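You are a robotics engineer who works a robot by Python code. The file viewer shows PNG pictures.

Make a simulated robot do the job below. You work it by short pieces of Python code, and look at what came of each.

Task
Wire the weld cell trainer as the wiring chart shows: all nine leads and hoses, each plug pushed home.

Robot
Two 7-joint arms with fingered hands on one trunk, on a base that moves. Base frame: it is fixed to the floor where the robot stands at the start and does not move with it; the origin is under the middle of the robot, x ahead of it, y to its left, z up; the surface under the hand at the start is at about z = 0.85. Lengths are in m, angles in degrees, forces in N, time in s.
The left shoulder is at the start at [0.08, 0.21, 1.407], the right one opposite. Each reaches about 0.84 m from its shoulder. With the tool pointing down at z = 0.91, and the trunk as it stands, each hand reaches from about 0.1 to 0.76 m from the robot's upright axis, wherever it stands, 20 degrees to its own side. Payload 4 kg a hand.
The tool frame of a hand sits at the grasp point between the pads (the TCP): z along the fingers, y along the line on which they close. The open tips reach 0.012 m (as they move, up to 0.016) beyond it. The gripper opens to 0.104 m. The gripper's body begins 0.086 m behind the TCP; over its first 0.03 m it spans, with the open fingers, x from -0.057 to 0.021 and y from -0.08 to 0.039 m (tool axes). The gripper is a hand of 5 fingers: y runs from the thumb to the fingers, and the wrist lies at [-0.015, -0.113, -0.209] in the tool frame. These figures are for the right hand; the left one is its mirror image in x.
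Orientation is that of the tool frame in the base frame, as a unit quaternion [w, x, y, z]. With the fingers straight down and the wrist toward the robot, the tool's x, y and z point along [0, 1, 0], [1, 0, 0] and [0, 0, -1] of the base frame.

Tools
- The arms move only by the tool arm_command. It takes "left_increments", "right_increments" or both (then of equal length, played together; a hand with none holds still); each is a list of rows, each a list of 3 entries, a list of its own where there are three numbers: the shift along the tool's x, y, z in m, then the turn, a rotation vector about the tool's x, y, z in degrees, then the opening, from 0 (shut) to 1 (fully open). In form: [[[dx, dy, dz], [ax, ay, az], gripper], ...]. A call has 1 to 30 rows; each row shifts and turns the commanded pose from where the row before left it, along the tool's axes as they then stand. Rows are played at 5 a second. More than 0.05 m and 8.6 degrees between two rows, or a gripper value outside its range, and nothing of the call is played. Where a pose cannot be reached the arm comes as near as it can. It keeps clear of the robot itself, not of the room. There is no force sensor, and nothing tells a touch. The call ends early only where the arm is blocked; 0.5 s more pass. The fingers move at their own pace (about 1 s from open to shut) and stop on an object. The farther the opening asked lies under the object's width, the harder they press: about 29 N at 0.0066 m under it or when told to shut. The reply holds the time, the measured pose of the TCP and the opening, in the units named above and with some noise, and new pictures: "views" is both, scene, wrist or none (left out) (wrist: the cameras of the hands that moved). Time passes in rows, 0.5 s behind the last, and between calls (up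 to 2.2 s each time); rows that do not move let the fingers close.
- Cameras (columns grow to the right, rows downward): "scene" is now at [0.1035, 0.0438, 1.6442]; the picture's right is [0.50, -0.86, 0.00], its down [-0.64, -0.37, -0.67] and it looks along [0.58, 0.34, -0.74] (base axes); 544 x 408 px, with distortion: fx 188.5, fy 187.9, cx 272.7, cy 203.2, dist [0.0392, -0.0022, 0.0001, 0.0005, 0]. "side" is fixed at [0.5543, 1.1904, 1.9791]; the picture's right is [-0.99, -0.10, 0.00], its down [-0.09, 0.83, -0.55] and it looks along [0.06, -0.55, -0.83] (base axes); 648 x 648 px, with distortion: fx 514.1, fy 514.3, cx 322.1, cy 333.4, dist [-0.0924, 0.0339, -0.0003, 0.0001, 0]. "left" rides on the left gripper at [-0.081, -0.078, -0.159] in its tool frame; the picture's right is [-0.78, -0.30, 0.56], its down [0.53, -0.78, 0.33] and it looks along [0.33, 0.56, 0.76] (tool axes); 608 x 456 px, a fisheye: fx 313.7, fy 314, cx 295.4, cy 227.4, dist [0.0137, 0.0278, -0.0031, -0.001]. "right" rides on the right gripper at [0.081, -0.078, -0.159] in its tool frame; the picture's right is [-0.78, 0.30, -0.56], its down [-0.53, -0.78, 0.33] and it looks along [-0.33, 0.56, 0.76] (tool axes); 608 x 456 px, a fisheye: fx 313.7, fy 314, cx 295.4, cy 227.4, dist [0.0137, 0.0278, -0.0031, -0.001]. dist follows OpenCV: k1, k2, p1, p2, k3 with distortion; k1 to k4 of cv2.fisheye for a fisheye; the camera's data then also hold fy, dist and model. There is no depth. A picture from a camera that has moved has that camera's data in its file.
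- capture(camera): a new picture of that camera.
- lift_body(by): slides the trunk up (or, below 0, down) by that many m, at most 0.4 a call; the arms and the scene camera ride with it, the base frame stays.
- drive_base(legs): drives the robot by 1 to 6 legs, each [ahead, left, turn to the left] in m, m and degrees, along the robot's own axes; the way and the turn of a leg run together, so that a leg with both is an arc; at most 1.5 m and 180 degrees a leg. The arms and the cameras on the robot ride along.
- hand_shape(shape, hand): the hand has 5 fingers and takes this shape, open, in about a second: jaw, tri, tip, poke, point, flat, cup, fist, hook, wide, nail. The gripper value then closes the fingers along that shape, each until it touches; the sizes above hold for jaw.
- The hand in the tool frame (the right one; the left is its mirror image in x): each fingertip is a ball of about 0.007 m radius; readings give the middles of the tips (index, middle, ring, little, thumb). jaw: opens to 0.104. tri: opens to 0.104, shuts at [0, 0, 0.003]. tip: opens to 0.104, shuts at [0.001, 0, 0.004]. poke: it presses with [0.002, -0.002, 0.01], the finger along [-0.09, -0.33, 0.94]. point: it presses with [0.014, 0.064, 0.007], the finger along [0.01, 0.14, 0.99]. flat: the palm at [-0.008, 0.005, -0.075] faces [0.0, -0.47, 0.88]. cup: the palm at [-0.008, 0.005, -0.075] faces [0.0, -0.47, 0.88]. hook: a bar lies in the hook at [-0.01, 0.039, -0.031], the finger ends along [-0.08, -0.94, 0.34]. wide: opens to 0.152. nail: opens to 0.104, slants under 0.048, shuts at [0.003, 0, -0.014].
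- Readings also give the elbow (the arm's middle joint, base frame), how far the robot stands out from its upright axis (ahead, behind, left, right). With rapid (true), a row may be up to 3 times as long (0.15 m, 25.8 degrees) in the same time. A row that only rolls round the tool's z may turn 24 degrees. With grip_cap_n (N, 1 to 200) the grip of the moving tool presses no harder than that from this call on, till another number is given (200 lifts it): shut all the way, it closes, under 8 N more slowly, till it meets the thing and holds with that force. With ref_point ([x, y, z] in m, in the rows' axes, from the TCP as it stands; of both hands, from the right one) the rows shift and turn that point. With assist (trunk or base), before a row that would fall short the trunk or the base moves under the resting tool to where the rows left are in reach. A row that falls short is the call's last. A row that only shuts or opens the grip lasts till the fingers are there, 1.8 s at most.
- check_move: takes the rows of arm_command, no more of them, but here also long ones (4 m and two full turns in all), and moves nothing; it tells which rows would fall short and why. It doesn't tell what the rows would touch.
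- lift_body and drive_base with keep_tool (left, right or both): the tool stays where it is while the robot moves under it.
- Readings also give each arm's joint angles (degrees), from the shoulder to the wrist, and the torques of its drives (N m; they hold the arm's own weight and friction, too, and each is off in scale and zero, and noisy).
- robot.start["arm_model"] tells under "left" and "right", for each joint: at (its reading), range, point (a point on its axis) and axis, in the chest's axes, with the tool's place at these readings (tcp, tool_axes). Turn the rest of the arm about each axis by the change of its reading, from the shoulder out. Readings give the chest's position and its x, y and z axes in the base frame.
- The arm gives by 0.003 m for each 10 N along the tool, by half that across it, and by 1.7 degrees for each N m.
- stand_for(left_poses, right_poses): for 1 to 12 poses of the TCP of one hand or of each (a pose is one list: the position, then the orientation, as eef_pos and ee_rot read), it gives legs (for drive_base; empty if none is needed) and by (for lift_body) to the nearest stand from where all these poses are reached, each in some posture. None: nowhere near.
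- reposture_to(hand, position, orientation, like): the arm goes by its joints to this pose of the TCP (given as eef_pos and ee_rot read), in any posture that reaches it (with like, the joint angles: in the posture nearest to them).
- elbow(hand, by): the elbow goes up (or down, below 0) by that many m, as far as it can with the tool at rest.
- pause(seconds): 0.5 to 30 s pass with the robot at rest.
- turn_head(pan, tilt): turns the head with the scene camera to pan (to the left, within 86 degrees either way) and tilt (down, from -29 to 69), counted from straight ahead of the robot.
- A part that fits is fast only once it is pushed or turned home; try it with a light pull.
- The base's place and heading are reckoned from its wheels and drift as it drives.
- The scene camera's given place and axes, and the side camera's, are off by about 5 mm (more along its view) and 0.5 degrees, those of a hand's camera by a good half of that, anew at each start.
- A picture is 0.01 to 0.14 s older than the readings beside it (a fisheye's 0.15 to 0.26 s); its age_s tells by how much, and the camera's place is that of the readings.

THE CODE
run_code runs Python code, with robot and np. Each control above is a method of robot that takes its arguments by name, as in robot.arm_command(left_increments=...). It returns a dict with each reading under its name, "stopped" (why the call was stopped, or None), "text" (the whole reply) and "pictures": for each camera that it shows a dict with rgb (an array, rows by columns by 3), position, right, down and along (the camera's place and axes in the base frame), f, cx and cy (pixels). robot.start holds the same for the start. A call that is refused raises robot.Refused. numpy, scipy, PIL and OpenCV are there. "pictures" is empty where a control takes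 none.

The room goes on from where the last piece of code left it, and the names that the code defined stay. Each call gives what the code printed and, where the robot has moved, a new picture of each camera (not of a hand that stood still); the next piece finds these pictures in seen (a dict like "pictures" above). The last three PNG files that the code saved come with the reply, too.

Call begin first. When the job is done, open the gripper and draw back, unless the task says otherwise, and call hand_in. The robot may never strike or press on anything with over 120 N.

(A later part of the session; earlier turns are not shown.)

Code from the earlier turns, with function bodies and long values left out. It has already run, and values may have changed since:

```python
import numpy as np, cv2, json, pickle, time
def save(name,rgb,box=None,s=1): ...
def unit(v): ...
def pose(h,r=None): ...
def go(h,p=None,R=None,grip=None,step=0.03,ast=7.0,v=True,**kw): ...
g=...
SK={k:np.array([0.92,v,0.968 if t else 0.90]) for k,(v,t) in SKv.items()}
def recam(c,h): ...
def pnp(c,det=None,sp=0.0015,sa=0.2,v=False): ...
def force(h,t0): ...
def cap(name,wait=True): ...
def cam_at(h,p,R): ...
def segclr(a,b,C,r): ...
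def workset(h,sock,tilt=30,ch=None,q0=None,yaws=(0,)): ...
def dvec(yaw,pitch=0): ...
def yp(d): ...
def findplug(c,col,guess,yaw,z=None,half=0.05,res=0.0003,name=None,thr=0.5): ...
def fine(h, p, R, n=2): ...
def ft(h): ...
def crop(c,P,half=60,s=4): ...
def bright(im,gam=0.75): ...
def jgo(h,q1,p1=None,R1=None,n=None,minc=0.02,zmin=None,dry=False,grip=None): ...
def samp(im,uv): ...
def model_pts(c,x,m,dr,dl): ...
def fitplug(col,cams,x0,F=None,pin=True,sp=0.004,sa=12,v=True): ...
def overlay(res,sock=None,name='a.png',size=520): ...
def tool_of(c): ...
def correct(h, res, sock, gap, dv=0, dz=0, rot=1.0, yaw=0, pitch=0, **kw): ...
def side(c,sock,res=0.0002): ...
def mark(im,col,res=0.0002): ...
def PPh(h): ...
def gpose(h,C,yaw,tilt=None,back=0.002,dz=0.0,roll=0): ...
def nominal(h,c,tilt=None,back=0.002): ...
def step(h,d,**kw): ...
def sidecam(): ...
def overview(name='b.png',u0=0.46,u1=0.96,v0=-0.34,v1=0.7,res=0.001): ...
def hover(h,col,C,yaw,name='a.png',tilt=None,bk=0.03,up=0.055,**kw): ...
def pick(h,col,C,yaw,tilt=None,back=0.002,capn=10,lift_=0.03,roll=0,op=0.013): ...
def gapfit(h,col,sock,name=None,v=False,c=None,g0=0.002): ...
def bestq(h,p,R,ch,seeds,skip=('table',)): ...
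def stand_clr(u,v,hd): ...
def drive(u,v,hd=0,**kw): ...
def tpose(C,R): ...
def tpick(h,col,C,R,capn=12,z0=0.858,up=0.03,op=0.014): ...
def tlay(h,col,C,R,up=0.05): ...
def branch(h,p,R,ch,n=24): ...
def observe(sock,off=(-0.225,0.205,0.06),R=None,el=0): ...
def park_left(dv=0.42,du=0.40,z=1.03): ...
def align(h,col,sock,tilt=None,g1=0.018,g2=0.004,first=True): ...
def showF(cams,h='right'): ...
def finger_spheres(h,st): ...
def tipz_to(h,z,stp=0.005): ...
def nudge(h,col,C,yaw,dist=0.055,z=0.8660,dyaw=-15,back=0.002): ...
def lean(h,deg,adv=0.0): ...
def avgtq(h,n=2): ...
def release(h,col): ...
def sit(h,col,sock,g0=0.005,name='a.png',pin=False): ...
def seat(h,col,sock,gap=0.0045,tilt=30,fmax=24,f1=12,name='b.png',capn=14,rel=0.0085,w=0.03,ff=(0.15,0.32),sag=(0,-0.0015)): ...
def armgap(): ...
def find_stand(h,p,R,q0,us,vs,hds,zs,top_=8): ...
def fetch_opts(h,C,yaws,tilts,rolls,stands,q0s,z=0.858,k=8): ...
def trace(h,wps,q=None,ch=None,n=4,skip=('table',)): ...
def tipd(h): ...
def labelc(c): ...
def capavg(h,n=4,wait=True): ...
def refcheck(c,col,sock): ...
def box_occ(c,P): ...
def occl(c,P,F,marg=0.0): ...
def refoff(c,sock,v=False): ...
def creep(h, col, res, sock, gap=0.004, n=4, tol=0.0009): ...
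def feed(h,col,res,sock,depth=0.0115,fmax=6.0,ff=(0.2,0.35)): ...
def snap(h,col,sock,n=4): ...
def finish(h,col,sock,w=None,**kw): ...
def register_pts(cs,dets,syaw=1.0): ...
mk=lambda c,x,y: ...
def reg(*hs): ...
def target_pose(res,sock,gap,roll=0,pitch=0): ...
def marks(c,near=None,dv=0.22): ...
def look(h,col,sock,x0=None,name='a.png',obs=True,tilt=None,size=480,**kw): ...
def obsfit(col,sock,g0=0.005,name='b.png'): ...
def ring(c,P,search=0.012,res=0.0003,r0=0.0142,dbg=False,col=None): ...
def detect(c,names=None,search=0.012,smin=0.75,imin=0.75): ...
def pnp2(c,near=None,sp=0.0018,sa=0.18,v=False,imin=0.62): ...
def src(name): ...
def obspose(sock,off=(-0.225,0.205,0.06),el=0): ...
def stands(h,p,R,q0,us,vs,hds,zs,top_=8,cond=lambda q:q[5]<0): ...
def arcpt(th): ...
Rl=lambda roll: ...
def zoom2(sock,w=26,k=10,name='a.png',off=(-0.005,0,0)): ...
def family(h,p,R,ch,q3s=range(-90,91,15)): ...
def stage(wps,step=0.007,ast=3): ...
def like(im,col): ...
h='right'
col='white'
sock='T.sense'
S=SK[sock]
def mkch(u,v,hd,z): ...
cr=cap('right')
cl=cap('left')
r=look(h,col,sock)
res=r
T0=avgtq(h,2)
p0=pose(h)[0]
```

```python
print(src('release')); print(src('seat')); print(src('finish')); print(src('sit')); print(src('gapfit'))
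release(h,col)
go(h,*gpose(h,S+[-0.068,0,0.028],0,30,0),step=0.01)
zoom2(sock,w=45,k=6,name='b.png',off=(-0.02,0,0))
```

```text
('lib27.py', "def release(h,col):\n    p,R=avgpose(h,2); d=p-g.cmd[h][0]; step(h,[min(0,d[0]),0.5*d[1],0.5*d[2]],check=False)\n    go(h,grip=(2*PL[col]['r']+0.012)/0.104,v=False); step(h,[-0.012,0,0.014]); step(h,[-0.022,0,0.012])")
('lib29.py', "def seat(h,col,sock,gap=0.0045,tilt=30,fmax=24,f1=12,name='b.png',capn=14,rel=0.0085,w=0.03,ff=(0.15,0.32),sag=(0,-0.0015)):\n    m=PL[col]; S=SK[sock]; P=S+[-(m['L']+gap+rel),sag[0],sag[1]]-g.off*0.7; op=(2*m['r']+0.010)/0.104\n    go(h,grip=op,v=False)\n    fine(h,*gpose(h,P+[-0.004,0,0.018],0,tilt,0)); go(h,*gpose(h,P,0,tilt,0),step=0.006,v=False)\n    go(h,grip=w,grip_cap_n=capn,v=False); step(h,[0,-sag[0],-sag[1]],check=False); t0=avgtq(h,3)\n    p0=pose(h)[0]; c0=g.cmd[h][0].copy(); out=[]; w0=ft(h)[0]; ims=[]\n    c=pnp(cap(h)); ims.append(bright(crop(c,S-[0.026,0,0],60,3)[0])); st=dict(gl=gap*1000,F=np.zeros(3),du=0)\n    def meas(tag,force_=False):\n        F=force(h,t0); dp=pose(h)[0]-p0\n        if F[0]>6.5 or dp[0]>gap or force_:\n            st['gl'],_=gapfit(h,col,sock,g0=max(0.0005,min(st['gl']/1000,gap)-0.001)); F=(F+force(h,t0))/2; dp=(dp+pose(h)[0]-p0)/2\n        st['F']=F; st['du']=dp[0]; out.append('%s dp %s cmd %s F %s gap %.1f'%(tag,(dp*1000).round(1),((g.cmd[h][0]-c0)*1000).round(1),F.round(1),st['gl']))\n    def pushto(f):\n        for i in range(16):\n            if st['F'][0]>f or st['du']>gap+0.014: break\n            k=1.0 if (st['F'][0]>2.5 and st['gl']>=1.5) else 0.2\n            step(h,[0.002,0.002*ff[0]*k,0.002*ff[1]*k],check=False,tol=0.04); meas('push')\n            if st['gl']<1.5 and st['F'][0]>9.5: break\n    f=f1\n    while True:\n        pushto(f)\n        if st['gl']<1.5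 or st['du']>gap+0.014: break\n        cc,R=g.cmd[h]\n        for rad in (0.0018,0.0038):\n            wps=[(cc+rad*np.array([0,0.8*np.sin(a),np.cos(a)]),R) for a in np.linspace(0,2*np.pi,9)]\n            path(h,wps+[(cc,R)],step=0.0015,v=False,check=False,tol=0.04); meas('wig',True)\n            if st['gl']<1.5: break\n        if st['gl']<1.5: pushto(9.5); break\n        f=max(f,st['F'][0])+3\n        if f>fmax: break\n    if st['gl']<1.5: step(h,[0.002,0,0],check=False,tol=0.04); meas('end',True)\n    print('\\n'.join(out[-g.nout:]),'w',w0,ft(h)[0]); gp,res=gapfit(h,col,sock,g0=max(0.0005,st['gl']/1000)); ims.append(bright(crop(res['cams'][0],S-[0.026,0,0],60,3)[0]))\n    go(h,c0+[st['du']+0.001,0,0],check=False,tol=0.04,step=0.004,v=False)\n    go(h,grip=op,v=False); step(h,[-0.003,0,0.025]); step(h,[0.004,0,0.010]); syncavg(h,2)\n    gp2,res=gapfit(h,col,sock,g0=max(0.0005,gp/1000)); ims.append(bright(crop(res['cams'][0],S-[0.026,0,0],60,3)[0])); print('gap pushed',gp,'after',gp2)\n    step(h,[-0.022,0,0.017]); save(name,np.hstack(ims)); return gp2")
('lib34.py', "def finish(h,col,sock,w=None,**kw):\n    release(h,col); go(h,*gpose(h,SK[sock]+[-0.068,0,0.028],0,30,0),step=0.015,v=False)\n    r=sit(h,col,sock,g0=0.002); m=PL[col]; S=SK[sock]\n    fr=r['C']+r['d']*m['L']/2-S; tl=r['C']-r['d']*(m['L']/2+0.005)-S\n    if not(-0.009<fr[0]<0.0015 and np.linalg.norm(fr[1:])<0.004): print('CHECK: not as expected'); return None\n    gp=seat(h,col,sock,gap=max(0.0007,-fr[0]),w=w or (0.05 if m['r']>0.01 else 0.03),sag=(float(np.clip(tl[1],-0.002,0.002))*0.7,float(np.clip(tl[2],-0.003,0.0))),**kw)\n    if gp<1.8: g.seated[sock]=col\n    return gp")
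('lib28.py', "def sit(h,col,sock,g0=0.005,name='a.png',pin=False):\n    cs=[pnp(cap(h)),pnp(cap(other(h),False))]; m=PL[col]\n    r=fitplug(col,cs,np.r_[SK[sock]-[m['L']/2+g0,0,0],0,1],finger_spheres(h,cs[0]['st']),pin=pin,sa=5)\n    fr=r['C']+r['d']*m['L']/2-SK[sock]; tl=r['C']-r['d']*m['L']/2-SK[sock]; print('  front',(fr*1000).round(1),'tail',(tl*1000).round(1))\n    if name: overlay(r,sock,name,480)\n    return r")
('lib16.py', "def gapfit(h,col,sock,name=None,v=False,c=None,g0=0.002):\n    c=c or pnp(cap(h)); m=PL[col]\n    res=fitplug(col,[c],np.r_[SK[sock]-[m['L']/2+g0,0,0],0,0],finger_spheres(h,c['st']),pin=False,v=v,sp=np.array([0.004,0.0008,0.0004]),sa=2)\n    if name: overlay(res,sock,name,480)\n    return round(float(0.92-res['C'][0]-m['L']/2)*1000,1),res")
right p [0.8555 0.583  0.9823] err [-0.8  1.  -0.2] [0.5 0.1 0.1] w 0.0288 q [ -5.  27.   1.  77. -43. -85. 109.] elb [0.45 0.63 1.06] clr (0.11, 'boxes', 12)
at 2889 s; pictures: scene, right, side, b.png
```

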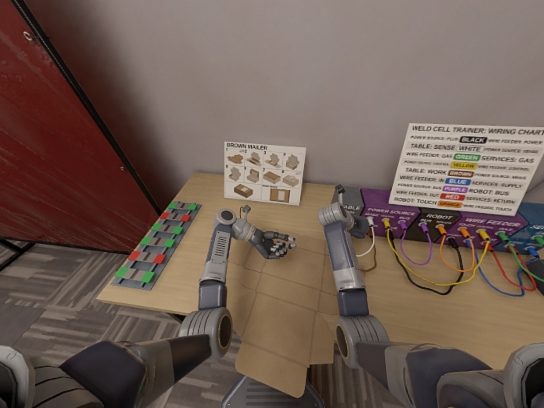

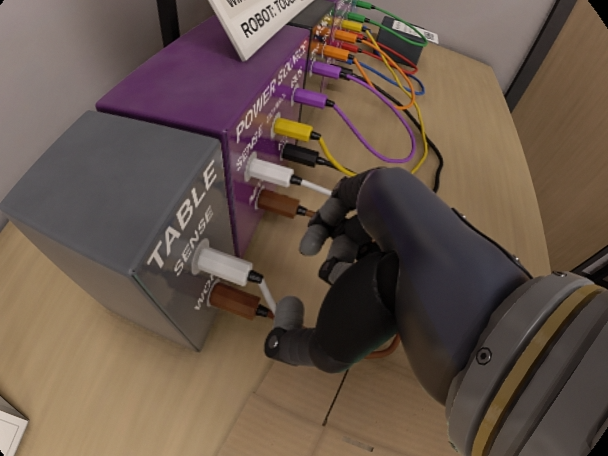

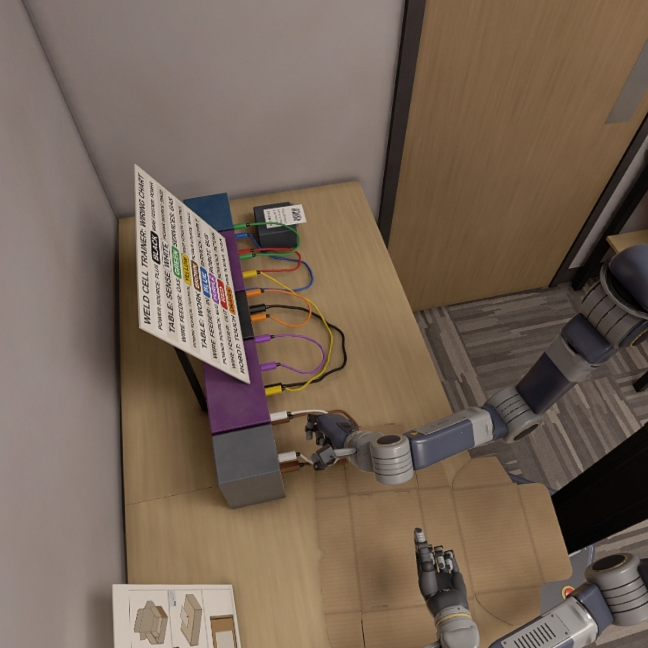

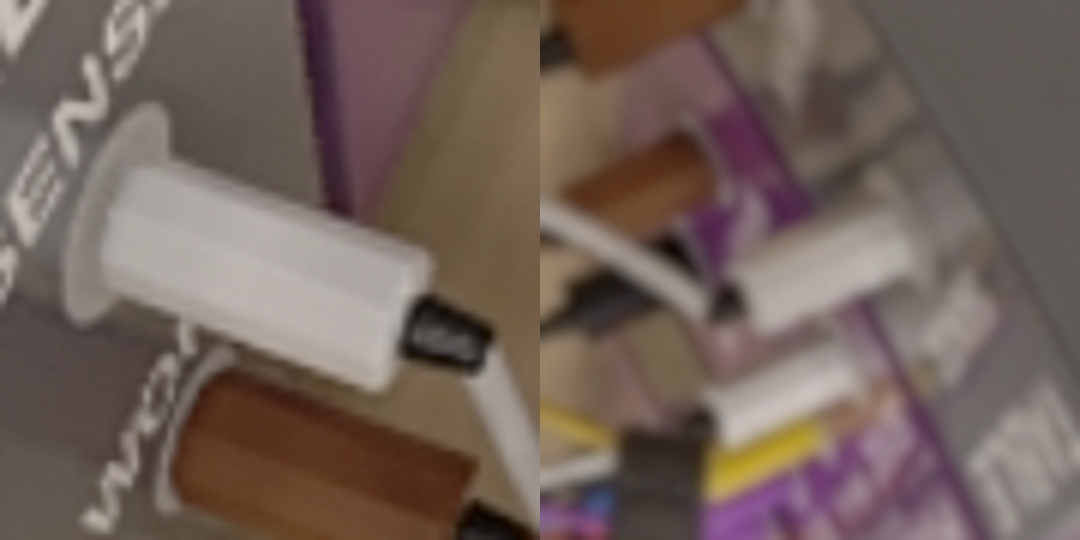

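```python
r=sit(h,col,sock,g0=0.001)
print(gapfit(h,col,sock,g0=0.001)[0])
gp=seat(h,col,sock,gap=0.0007,fmax=12,f1=11,sag=(0,-0.0005))
```

```text
fit C [0.9023 0.5817 0.9676] yaw 1.0 pitch 3.6 sd [1.1 0.1 0.1] [0.5 0.9] n [(39, 0), (38, 0)] dr,dl [-0.1  0.6 -1.3 -1.6] rms 0.56
  front [ 0.2 -1.   0.7] tail [-35.7  -1.6  -1.5]
0.5
push dp [ 0.1 -0.1  0.8] cmd [2.  0.1 0.1] F [ 1.5 -1.4 -0.7] gap 0.7
push dp [0.8 0.2 0.5] cmd [4.  0.1 0.3] F [ 3.3 -0.3  0.9] gap 1.2
push dp [ 1.5 -0.8  0.6] cmd [6.  0.2 0.4] F [5.6 0.  1.4] gap 0.7
push dp [ 2.1 -1.1  1.2] cmd [8.  0.2 0.5] F [7.4 1.5 3.5] gap 0.0
push dp [ 2.1 -1.1  1.7] cmd [10.   0.3  0.6] F [11.   1.8  3.9] gap 0.4
end dp [ 1.6 -1.6  1.5] cmd [12.   0.3  0.6] F [13.4  2.1  3.9] gap 0.6 w 0.0025 0.0045
gap pushed 0.3 after -0.2
at 2910 s; pictures: scene, right, side, a.png, b.png
```

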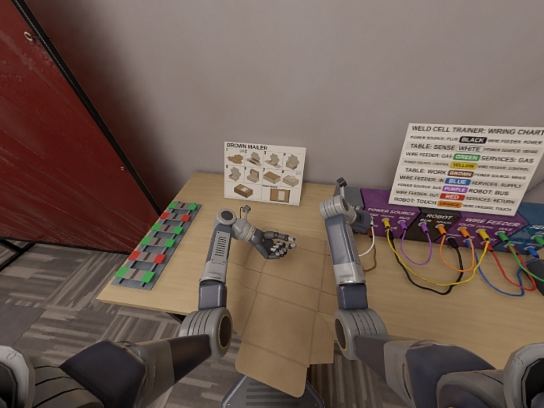

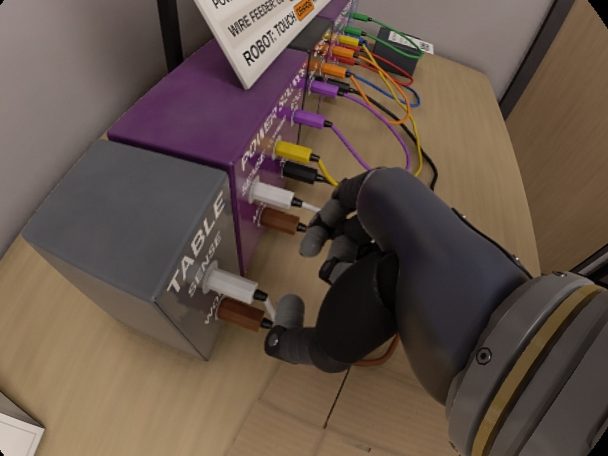

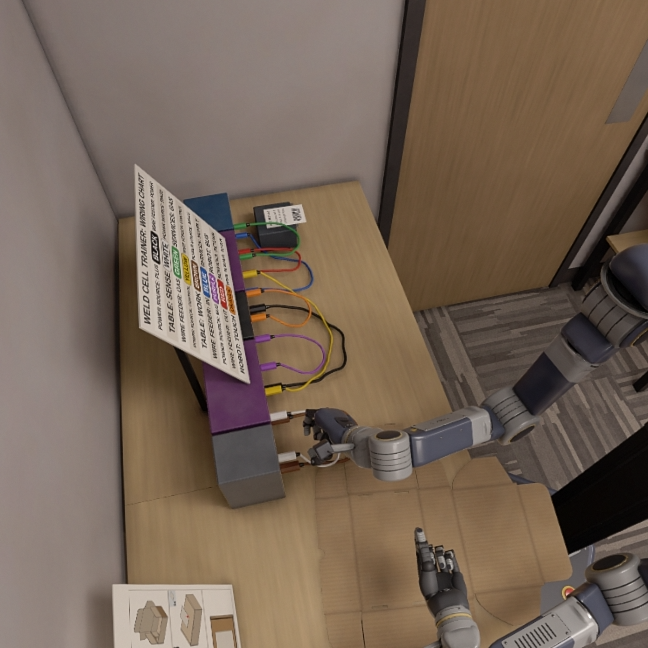

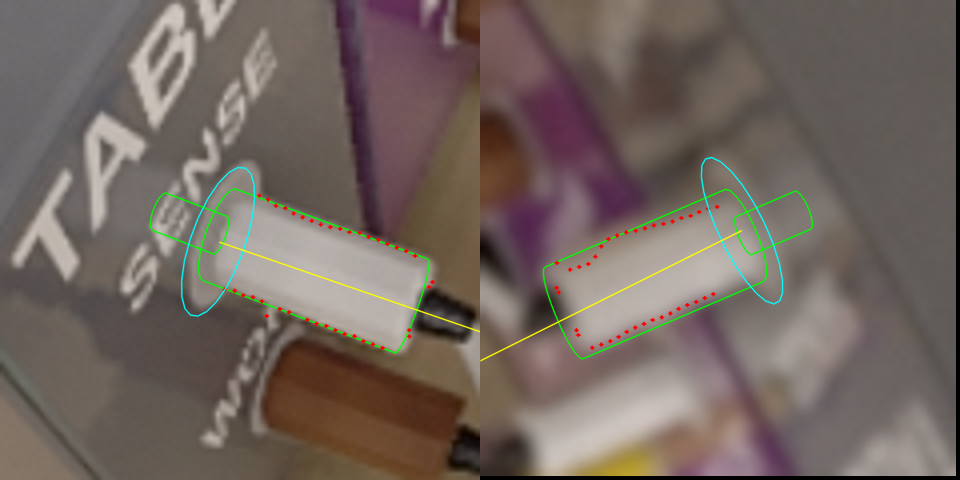

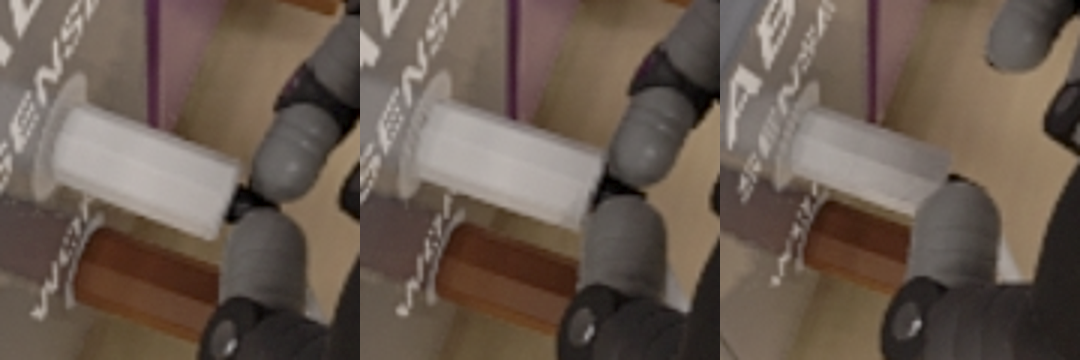

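```python
g.seated['T.sense']='white'
sock='P.sense'; S=SK[sock]
go(h,g.cmd[h][0]+[-0.005,0,0.012],step=0.01,v=False)
go(h,*gpose(h,S+[-0.068,0,0.05],0,30,0),step=0.015)
go(h,*gpose(h,S+[-0.068,0,0.028],0,30,0),step=0.01)
c=cap(h); d=detect(c); c2=pnp(c,d,v=True); print(len(d), (c2['position']-recam(c2,h)['position'])*1000, g.off*1000)
print(gapfit(h,col,sock,g0=0.001,name='a.png')[0])
```

```text
right p [0.8541 0.4902 1.0065] err [-2.2  1.2  2. ] [ 0.1 -0.3  0.3] w 0.0276 q [  5.  27.   6.  83. -39. -80.  95.] elb [0.46 0.61 1.06] clr (0.121, 'boxes', 12)
right p [0.856  0.49   0.9827] err [-0.3  1.   0.2] [ 0.1 -0.2  0.2] w 0.0276 q [  5.  26.   6.  80. -40. -77.  97.] elb [0.45 0.61 1.06] clr (0.111, 'boxes', 12)
pnp n 3 rms 0.016 dp mm [-0.1  1.6  1.9] da [-0.02 -0.03  0.09]
3 [-0.1337  1.5795  1.9003] [0.334  1.6866 1.4119]
-1.3
at 2914 s; pictures: scene, right, side, a.png
```

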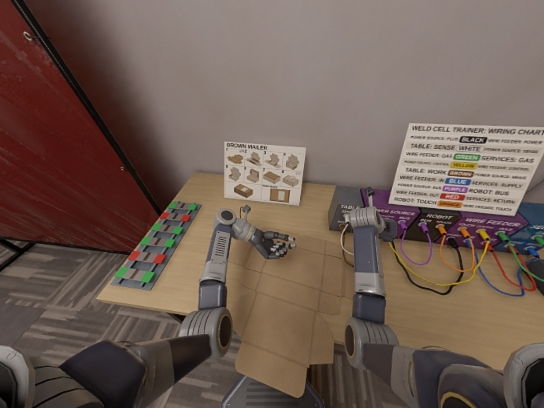

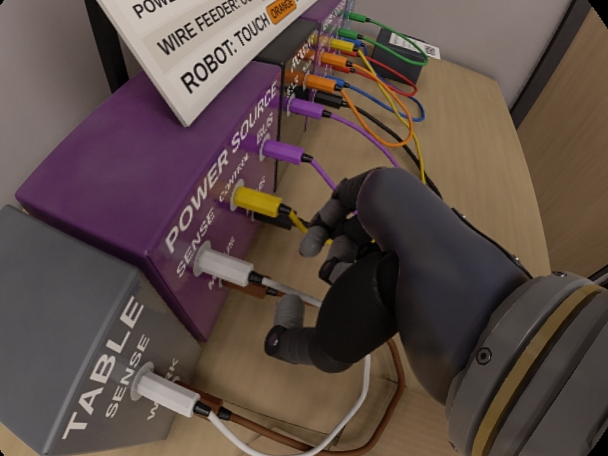

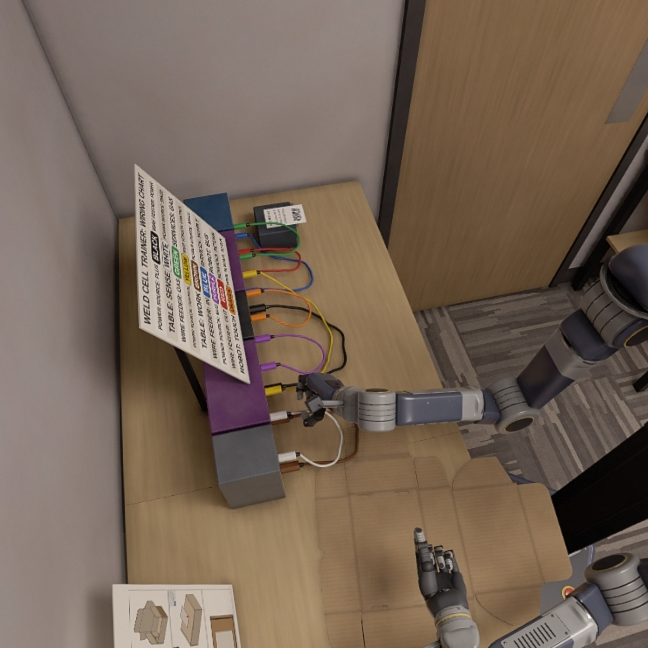

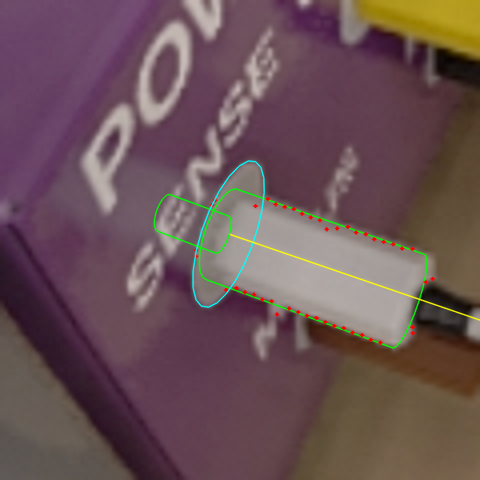

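```python
gp=seat(h,col,sock,gap=0.0007,fmax=12,f1=11,sag=(0,-0.0005))
```

```text
push dp [2.6 1.3 0.1] cmd [4.  0.1 0.3] F [ 1.8 -0.2  1. ] gap -0.9
push dp [ 3.2 -1.3  0.2] cmd [6.  0.2 0.4] F [4.4 0.  2.1] gap -1.0
push dp [ 3.4 -1.4  0.1] cmd [8.  0.2 0.5] F [6.  0.7 3. ] gap -0.8
push dp [ 3.6 -1.5 -0. ] cmd [10.   0.3  0.6] F [6.7 1.4 3.8] gap -1.3
push dp [ 4.4 -0.6 -0.5] cmd [12.   0.4  0.8] F [9.5 1.6 4.9] gap -2.2
end dp [ 2.8 -2.4 -1.7] cmd [14.   0.4  0.8] F [11.9  2.5  6.2] gap -0.7 w 0.0022 0.0049
gap pushed -0.5 after -0.7
at 2936 s; pictures: scene, right, side, b.png
```

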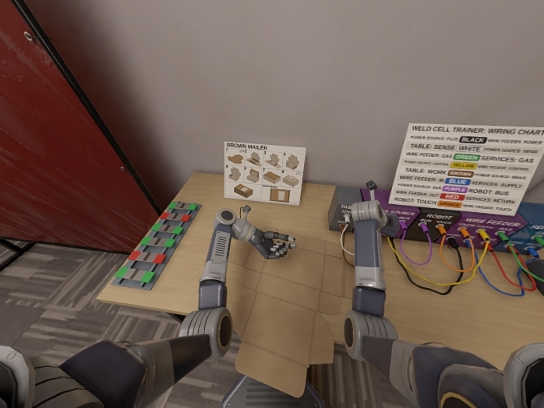

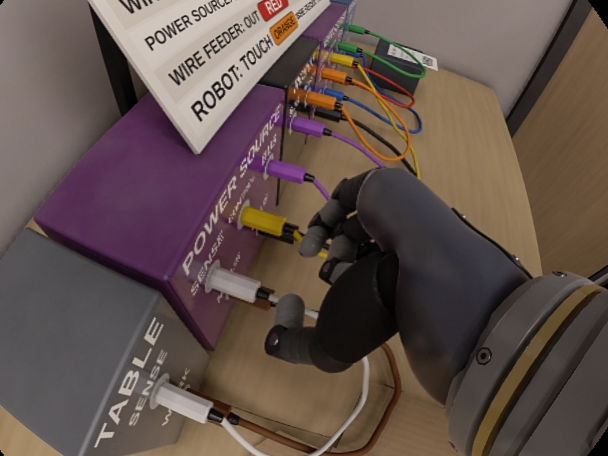

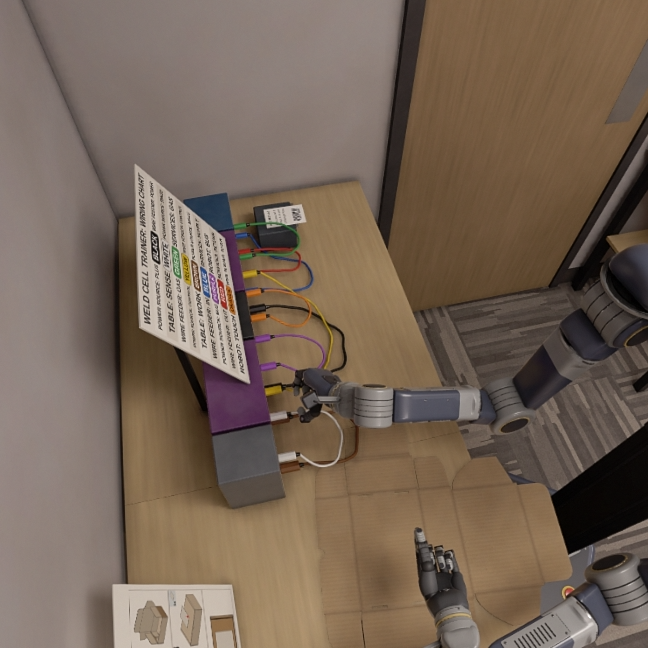

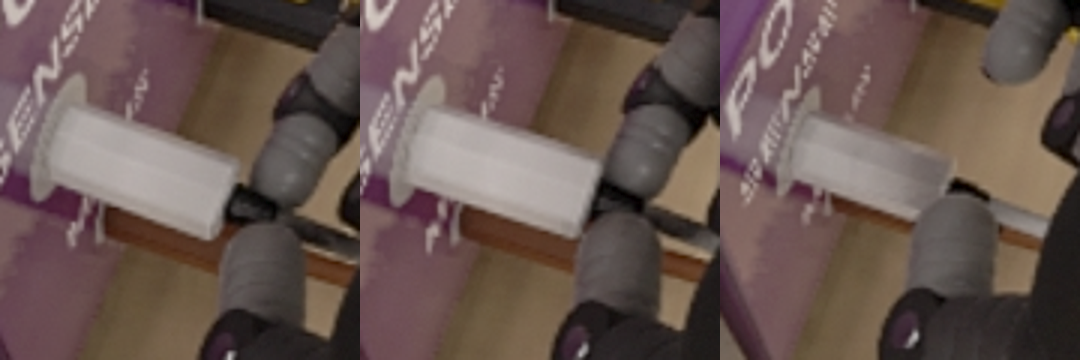

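```python
go(h,*gpose(h,[0.835,0.47,1.035],0,30,0),step=0.015)
park_left(dv=0.36,du=0.38,z=1.08)
print({k:(g.seated.get(k),SK[k].round(3).tolist()) for k in SK})
def survey(keys,name):
    c=pnp(cap(h)); ims=[]; out={}
    for k in keys:
        cl=g.seated[k]
        try: gp,_=gapfit(h,cl,k,c=c,g0=0.001)
        except Exception as e: gp=None
        out[k]=(cl,gp); im=np.ascontiguousarray(cv2.resize(bright(crop(c,SK[k]-[0.02,0,0],45,4)[0]),(300,300)))
        cv2.putText(im,k,(4,18),cv2.FONT_HERSHEY_SIMPLEX,0.6,(255,255,0),2); ims.append(im)
    print(out); save(name,np.hstack(ims)); return out
survey(['T.work','P.minus','P.control','P.plus'],'a.png')
```

```text
right p [0.8379 0.4682 1.0212] err [-1.4 -0.8 -0.3] [0.1 0.1 0. ] w 0.0268 q [  6.  26.   8.  88. -38. -81.  90.] elb [0.45 0.61 1.06] clr (0.142, 'boxes', 12)
way: clearance (0.134, 'card', 23) to other arm 0.225 lowest 1.041
left p [0.5433 1.2142 1.0803] err [-2.6 -0.5  0.3] [-0.2  0.1 -0.1] w 0.0087 q [  23.   15.   22.  125.   18. -108.  -12.] elb [0.33 1.05 1.04] clr (0.133, 'card', 23)
{'T.sense': ('white', [0.92, 0.583, 0.968]), 'T.work': ('brown', [0.92, 0.583, 0.9]), 'P.sense': ('white', [0.92, 0.49, 0.968]), 'P.control': ('yellow', [0.92, 0.428, 0.968]), 'P.bus': ('purple', [0.92, 0.366, 0.968]), 'P.minus': ('brown', [0.92, 0.468, 0.9]), 'P.plus': ('black', [0.92, 0.388, 0.9]), 'R.bus': ('purple', [0.92, 0.289, 0.968]), 'R.touch': ('orange', [0.92, 0.227, 0.968]), 'W.touch': ('orange', [0.92, 0.15, 0.968]), 'W.control': ('yellow', [0.92, 0.088, 0.968]), 'W.gas': ('green', [0.92, 0.026, 0.968]), 'W.power': ('black', [0.92, 0.15, 0.9]), 'W.in': ('blue', [0.92, 0.088, 0.9]), 'W.out': ('red', [0.92, 0.026, 0.9]), 'S.gas': ('green', [0.92, -0.087, 0.968]), 'S.return': ('red', [0.92, -0.054, 0.9]), 'S.supply':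 ('blue', [0.92, -0.12, 0.9])}
{'T.work': ('brown', 1.0), 'P.minus': ('brown', 1.2), 'P.control': ('yellow', -0.1), 'P.plus': ('black', 0.9)}
at 2941 s; pictures: scene, right, left, side, a.png
```

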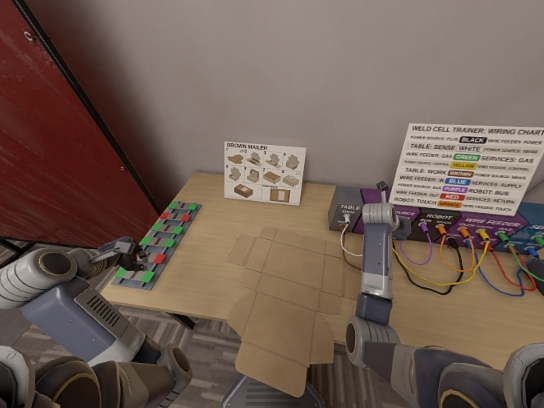

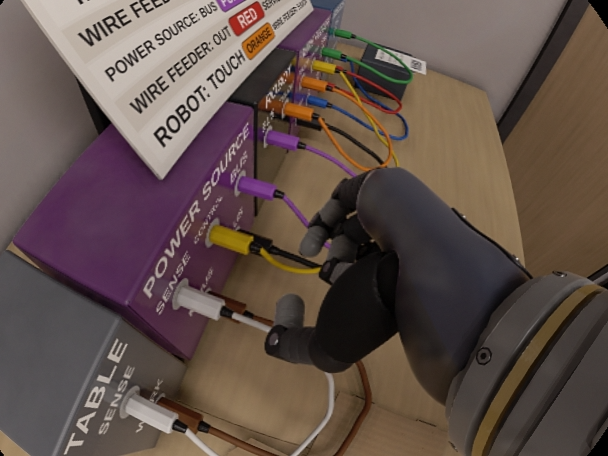

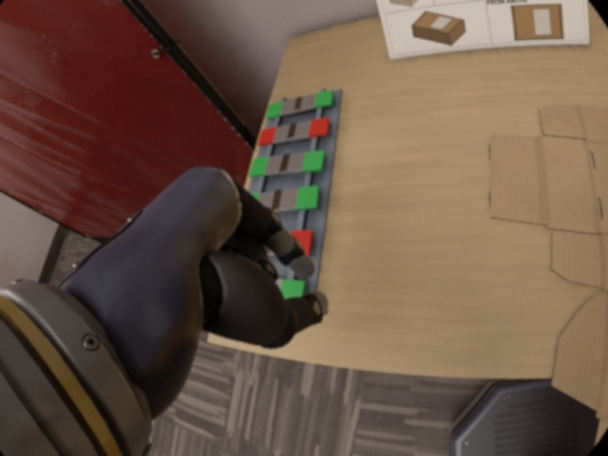

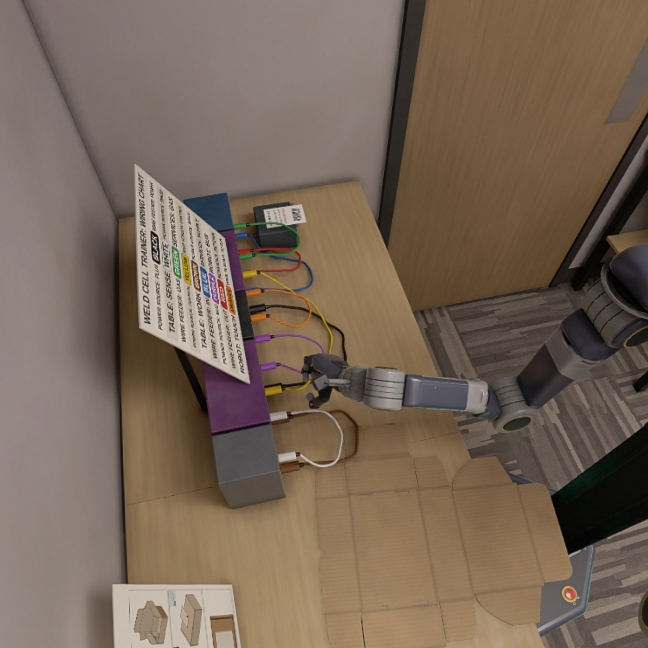

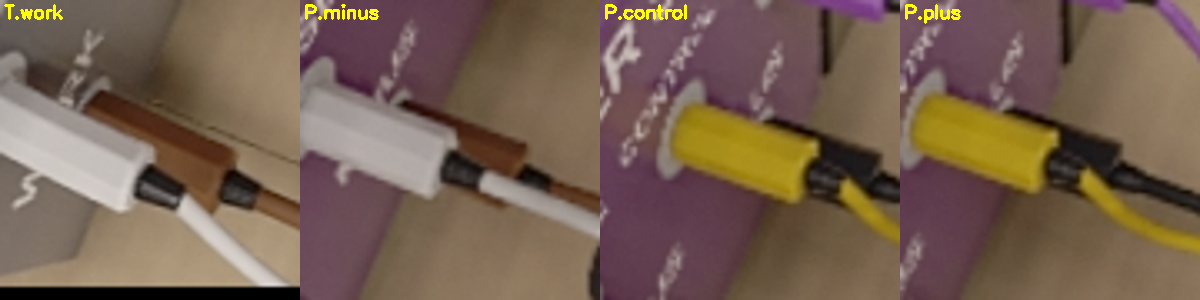

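```python
go(h,*gpose(h,[0.81,0.56,1.03],10,26,0),step=0.02)
survey(['T.work','P.minus','P.plus','P.bus'],'a.png')
go(h,*gpose(h,[0.815,0.36,1.035],10,28,0),step=0.02)
survey(['P.plus','P.bus','R.bus','R.touch'],'b.png')
```

```text
right p [0.8134 0.5587 1.017 ] err [-0.1 -0.9  0.7] [-0.   0.4  0.2] w 0.0268 q [ -2.  21.   3.  94. -37. -88.  88.] elb [0.42 0.62 1.05] clr (0.134, 'card', 23)
{'T.work': ('brown', 1.8), 'P.minus': ('brown', 1.9), 'P.plus': ('black', 1.1), 'P.bus': ('purple', -1.6)}
right p [0.8173 0.3583 1.02  ] err [-1.7 -1.4 -1.4] [0.5 0.2 0.2] w 0.0268 q [ 23.  27.  13.  88. -20. -71.  60.] elb [0.45 0.58 1.06] clr (0.148, 'card', 23)
{'P.plus': ('black', 1.2), 'P.bus': ('purple', -1.4), 'R.bus': ('purple', -0.4), 'R.touch': ('orange', -0.3)}
at 2947 s; pictures: scene, right, side, a.png, b.png
```

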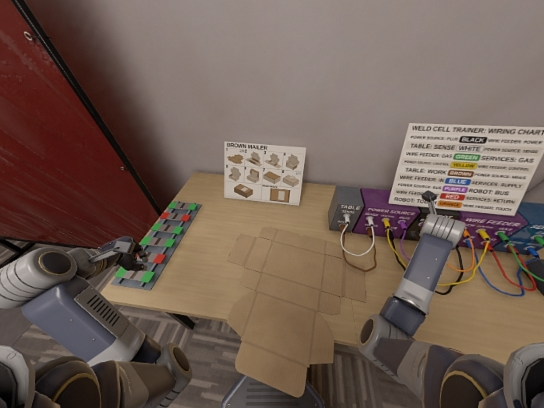

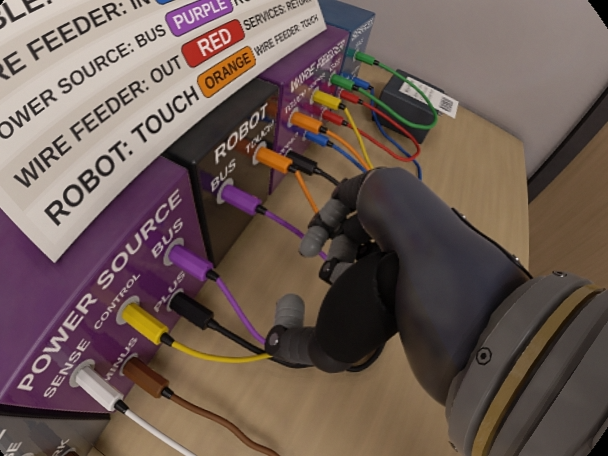

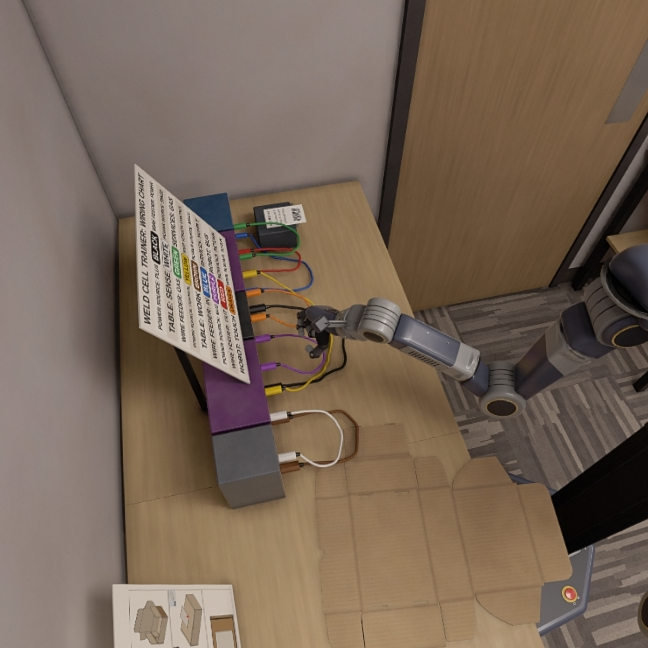

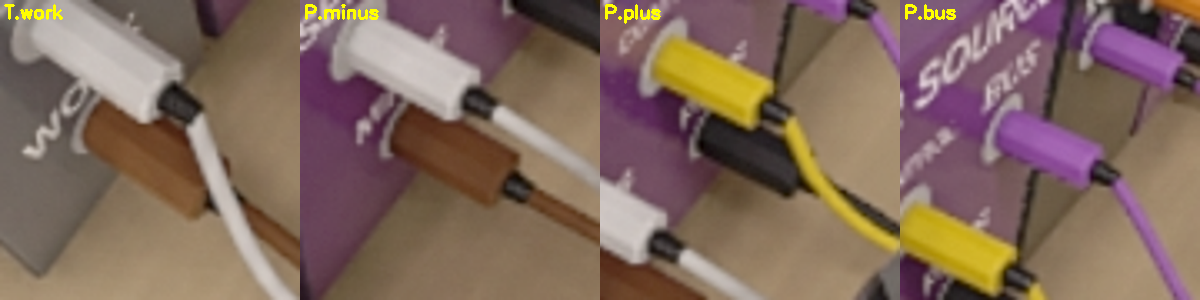

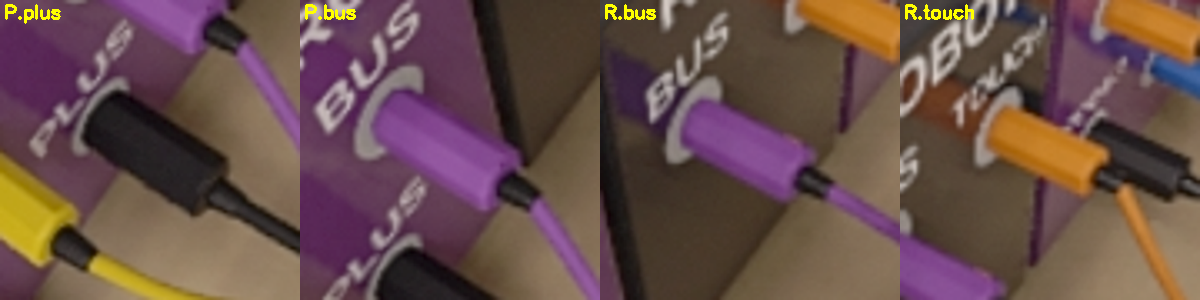

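```python
go(h,*gpose(h,[0.79,0.58,1.055],15,26,0),step=0.025)
drive(0.215,0.40,9)
reg()
go(h,*gpose(h,[0.815,0.13,1.04],10,28,0),step=0.02)
survey(['W.touch','W.power','W.control','W.in'],'a.png')
go(h,*gpose(h,[0.815,-0.03,1.045],10,28,0),step=0.02)
survey(['W.gas','W.out','S.gas','S.return','S.supply'],'b.png')
```

```text
right p [0.7932 0.577  1.0408] err [-0.3 -3.  -0.5] [0.3 0.1 0. ] w 0.0268 q [ -2.  19.   1. 102. -34. -92.  83.] elb [0.42 0.62 1.05] clr (0.132, 'card', 23)
base [0.2113 0.4079 8.8691] (0.055, 'leg') []
register n [9] shift mm [-0.8  4.6  1.8] yaw -0.01 rms 0.07
register n [9] shift mm [-0.1  0.   0.2] yaw 0.0 rms 0.06
base [0.2103 0.4123 8.8652]
right p [0.8183 0.1269 1.0241] err [-0.7 -2.8 -2.4] [ 0.1 -0.1  0.2] w 0.0268 q [  5.  23.   5.  92. -33. -82.  83.] elb [0.42 0.22 1.06] clr (0.153, 'table', 23)
{'W.touch': ('orange', -0.3), 'W.power': ('black', 1.6), 'W.control': ('yellow', -0.5), 'W.in': ('blue', -0.1)}
right p [ 0.8191 -0.0319  1.03  ] err [ 0.1 -1.6 -1.5] [ 0.1 -0.1  0.2] w 0.0268 q [ 23.  30.  14.  84. -22. -70.  60.] elb [0.45 0.19 1.07] clr (0.16, 'table', 23)
{'W.gas': ('green', -1.1), 'W.out': ('red', -0.4), 'S.gas': ('green', -0.9), 'S.return': ('red', -0.2), 'S.supply': ('blue', 0.3)}
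at 2957 s; pictures: scene, right, left, side, a.png, b.png
```

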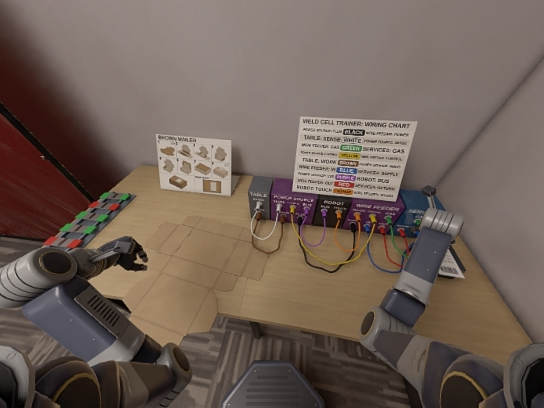

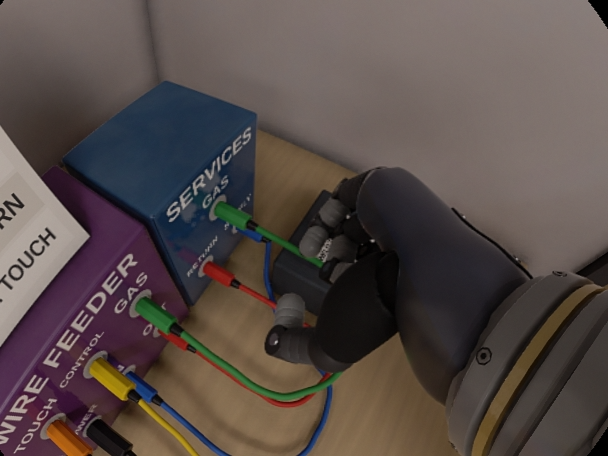

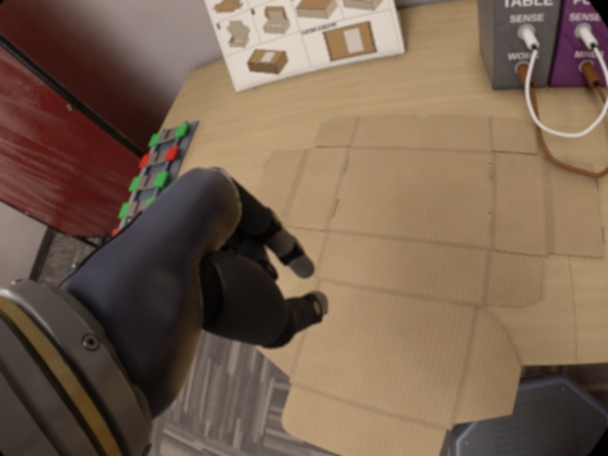

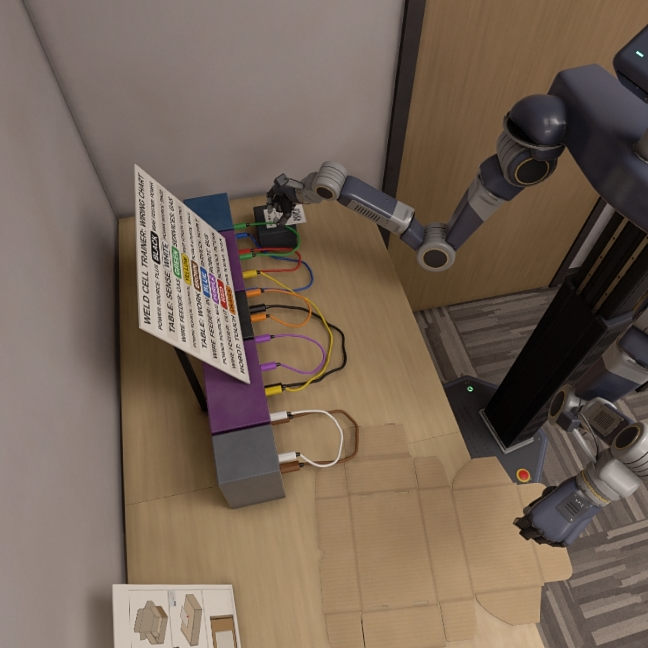

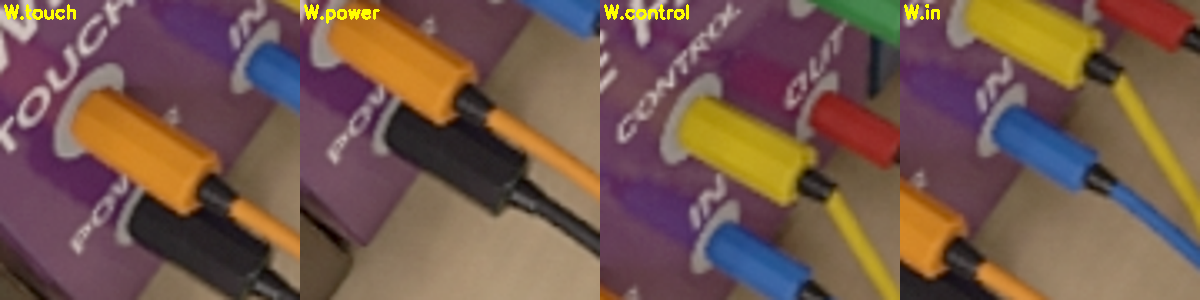

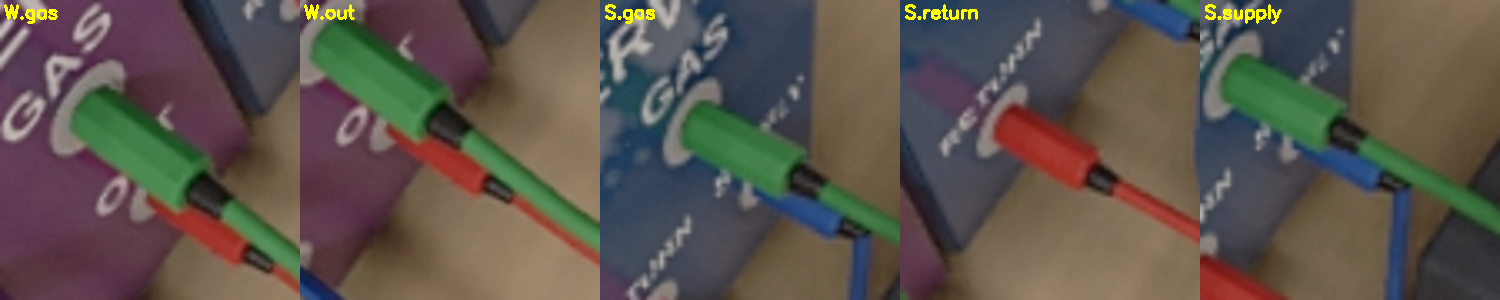

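```python
go(h,*gpose(h,[0.72,0.10,1.10],20,26,0),step=0.025)
c=cap(h)
print(src('labelc'))
s0=robot.start['pictures']['side']['rgb']; cs=sidecam(); s1=cs['rgb']
save('a.png',np.hstack([s0,s1]))
save('b.png',np.hstack([cv2.resize(x[180:290,220:330],None,fx=5,fy=5,interpolation=cv2.INTER_CUBIC) for x in (s0,s1)]))
sc=robot.capture(camera='scene')['pictures']['scene']['rgb']
save('c.png',cv2.resize(sc[105:290,235:475],None,fx=5,fy=5,interpolation=cv2.INTER_CUBIC))
```

```text
right p [0.7235 0.0953 1.0852] err [-0.  -4.9 -1.1] [-0.  -0.2 -0.2] w 0.0268 q [ 12.  16.   9. 118. -21. -92.  58.] elb [0.38 0.22 1.05] clr (0.158, 'table', 23)
None
at 2960 s; pictures: scene, right, side, a.png, b.png, c.png
```

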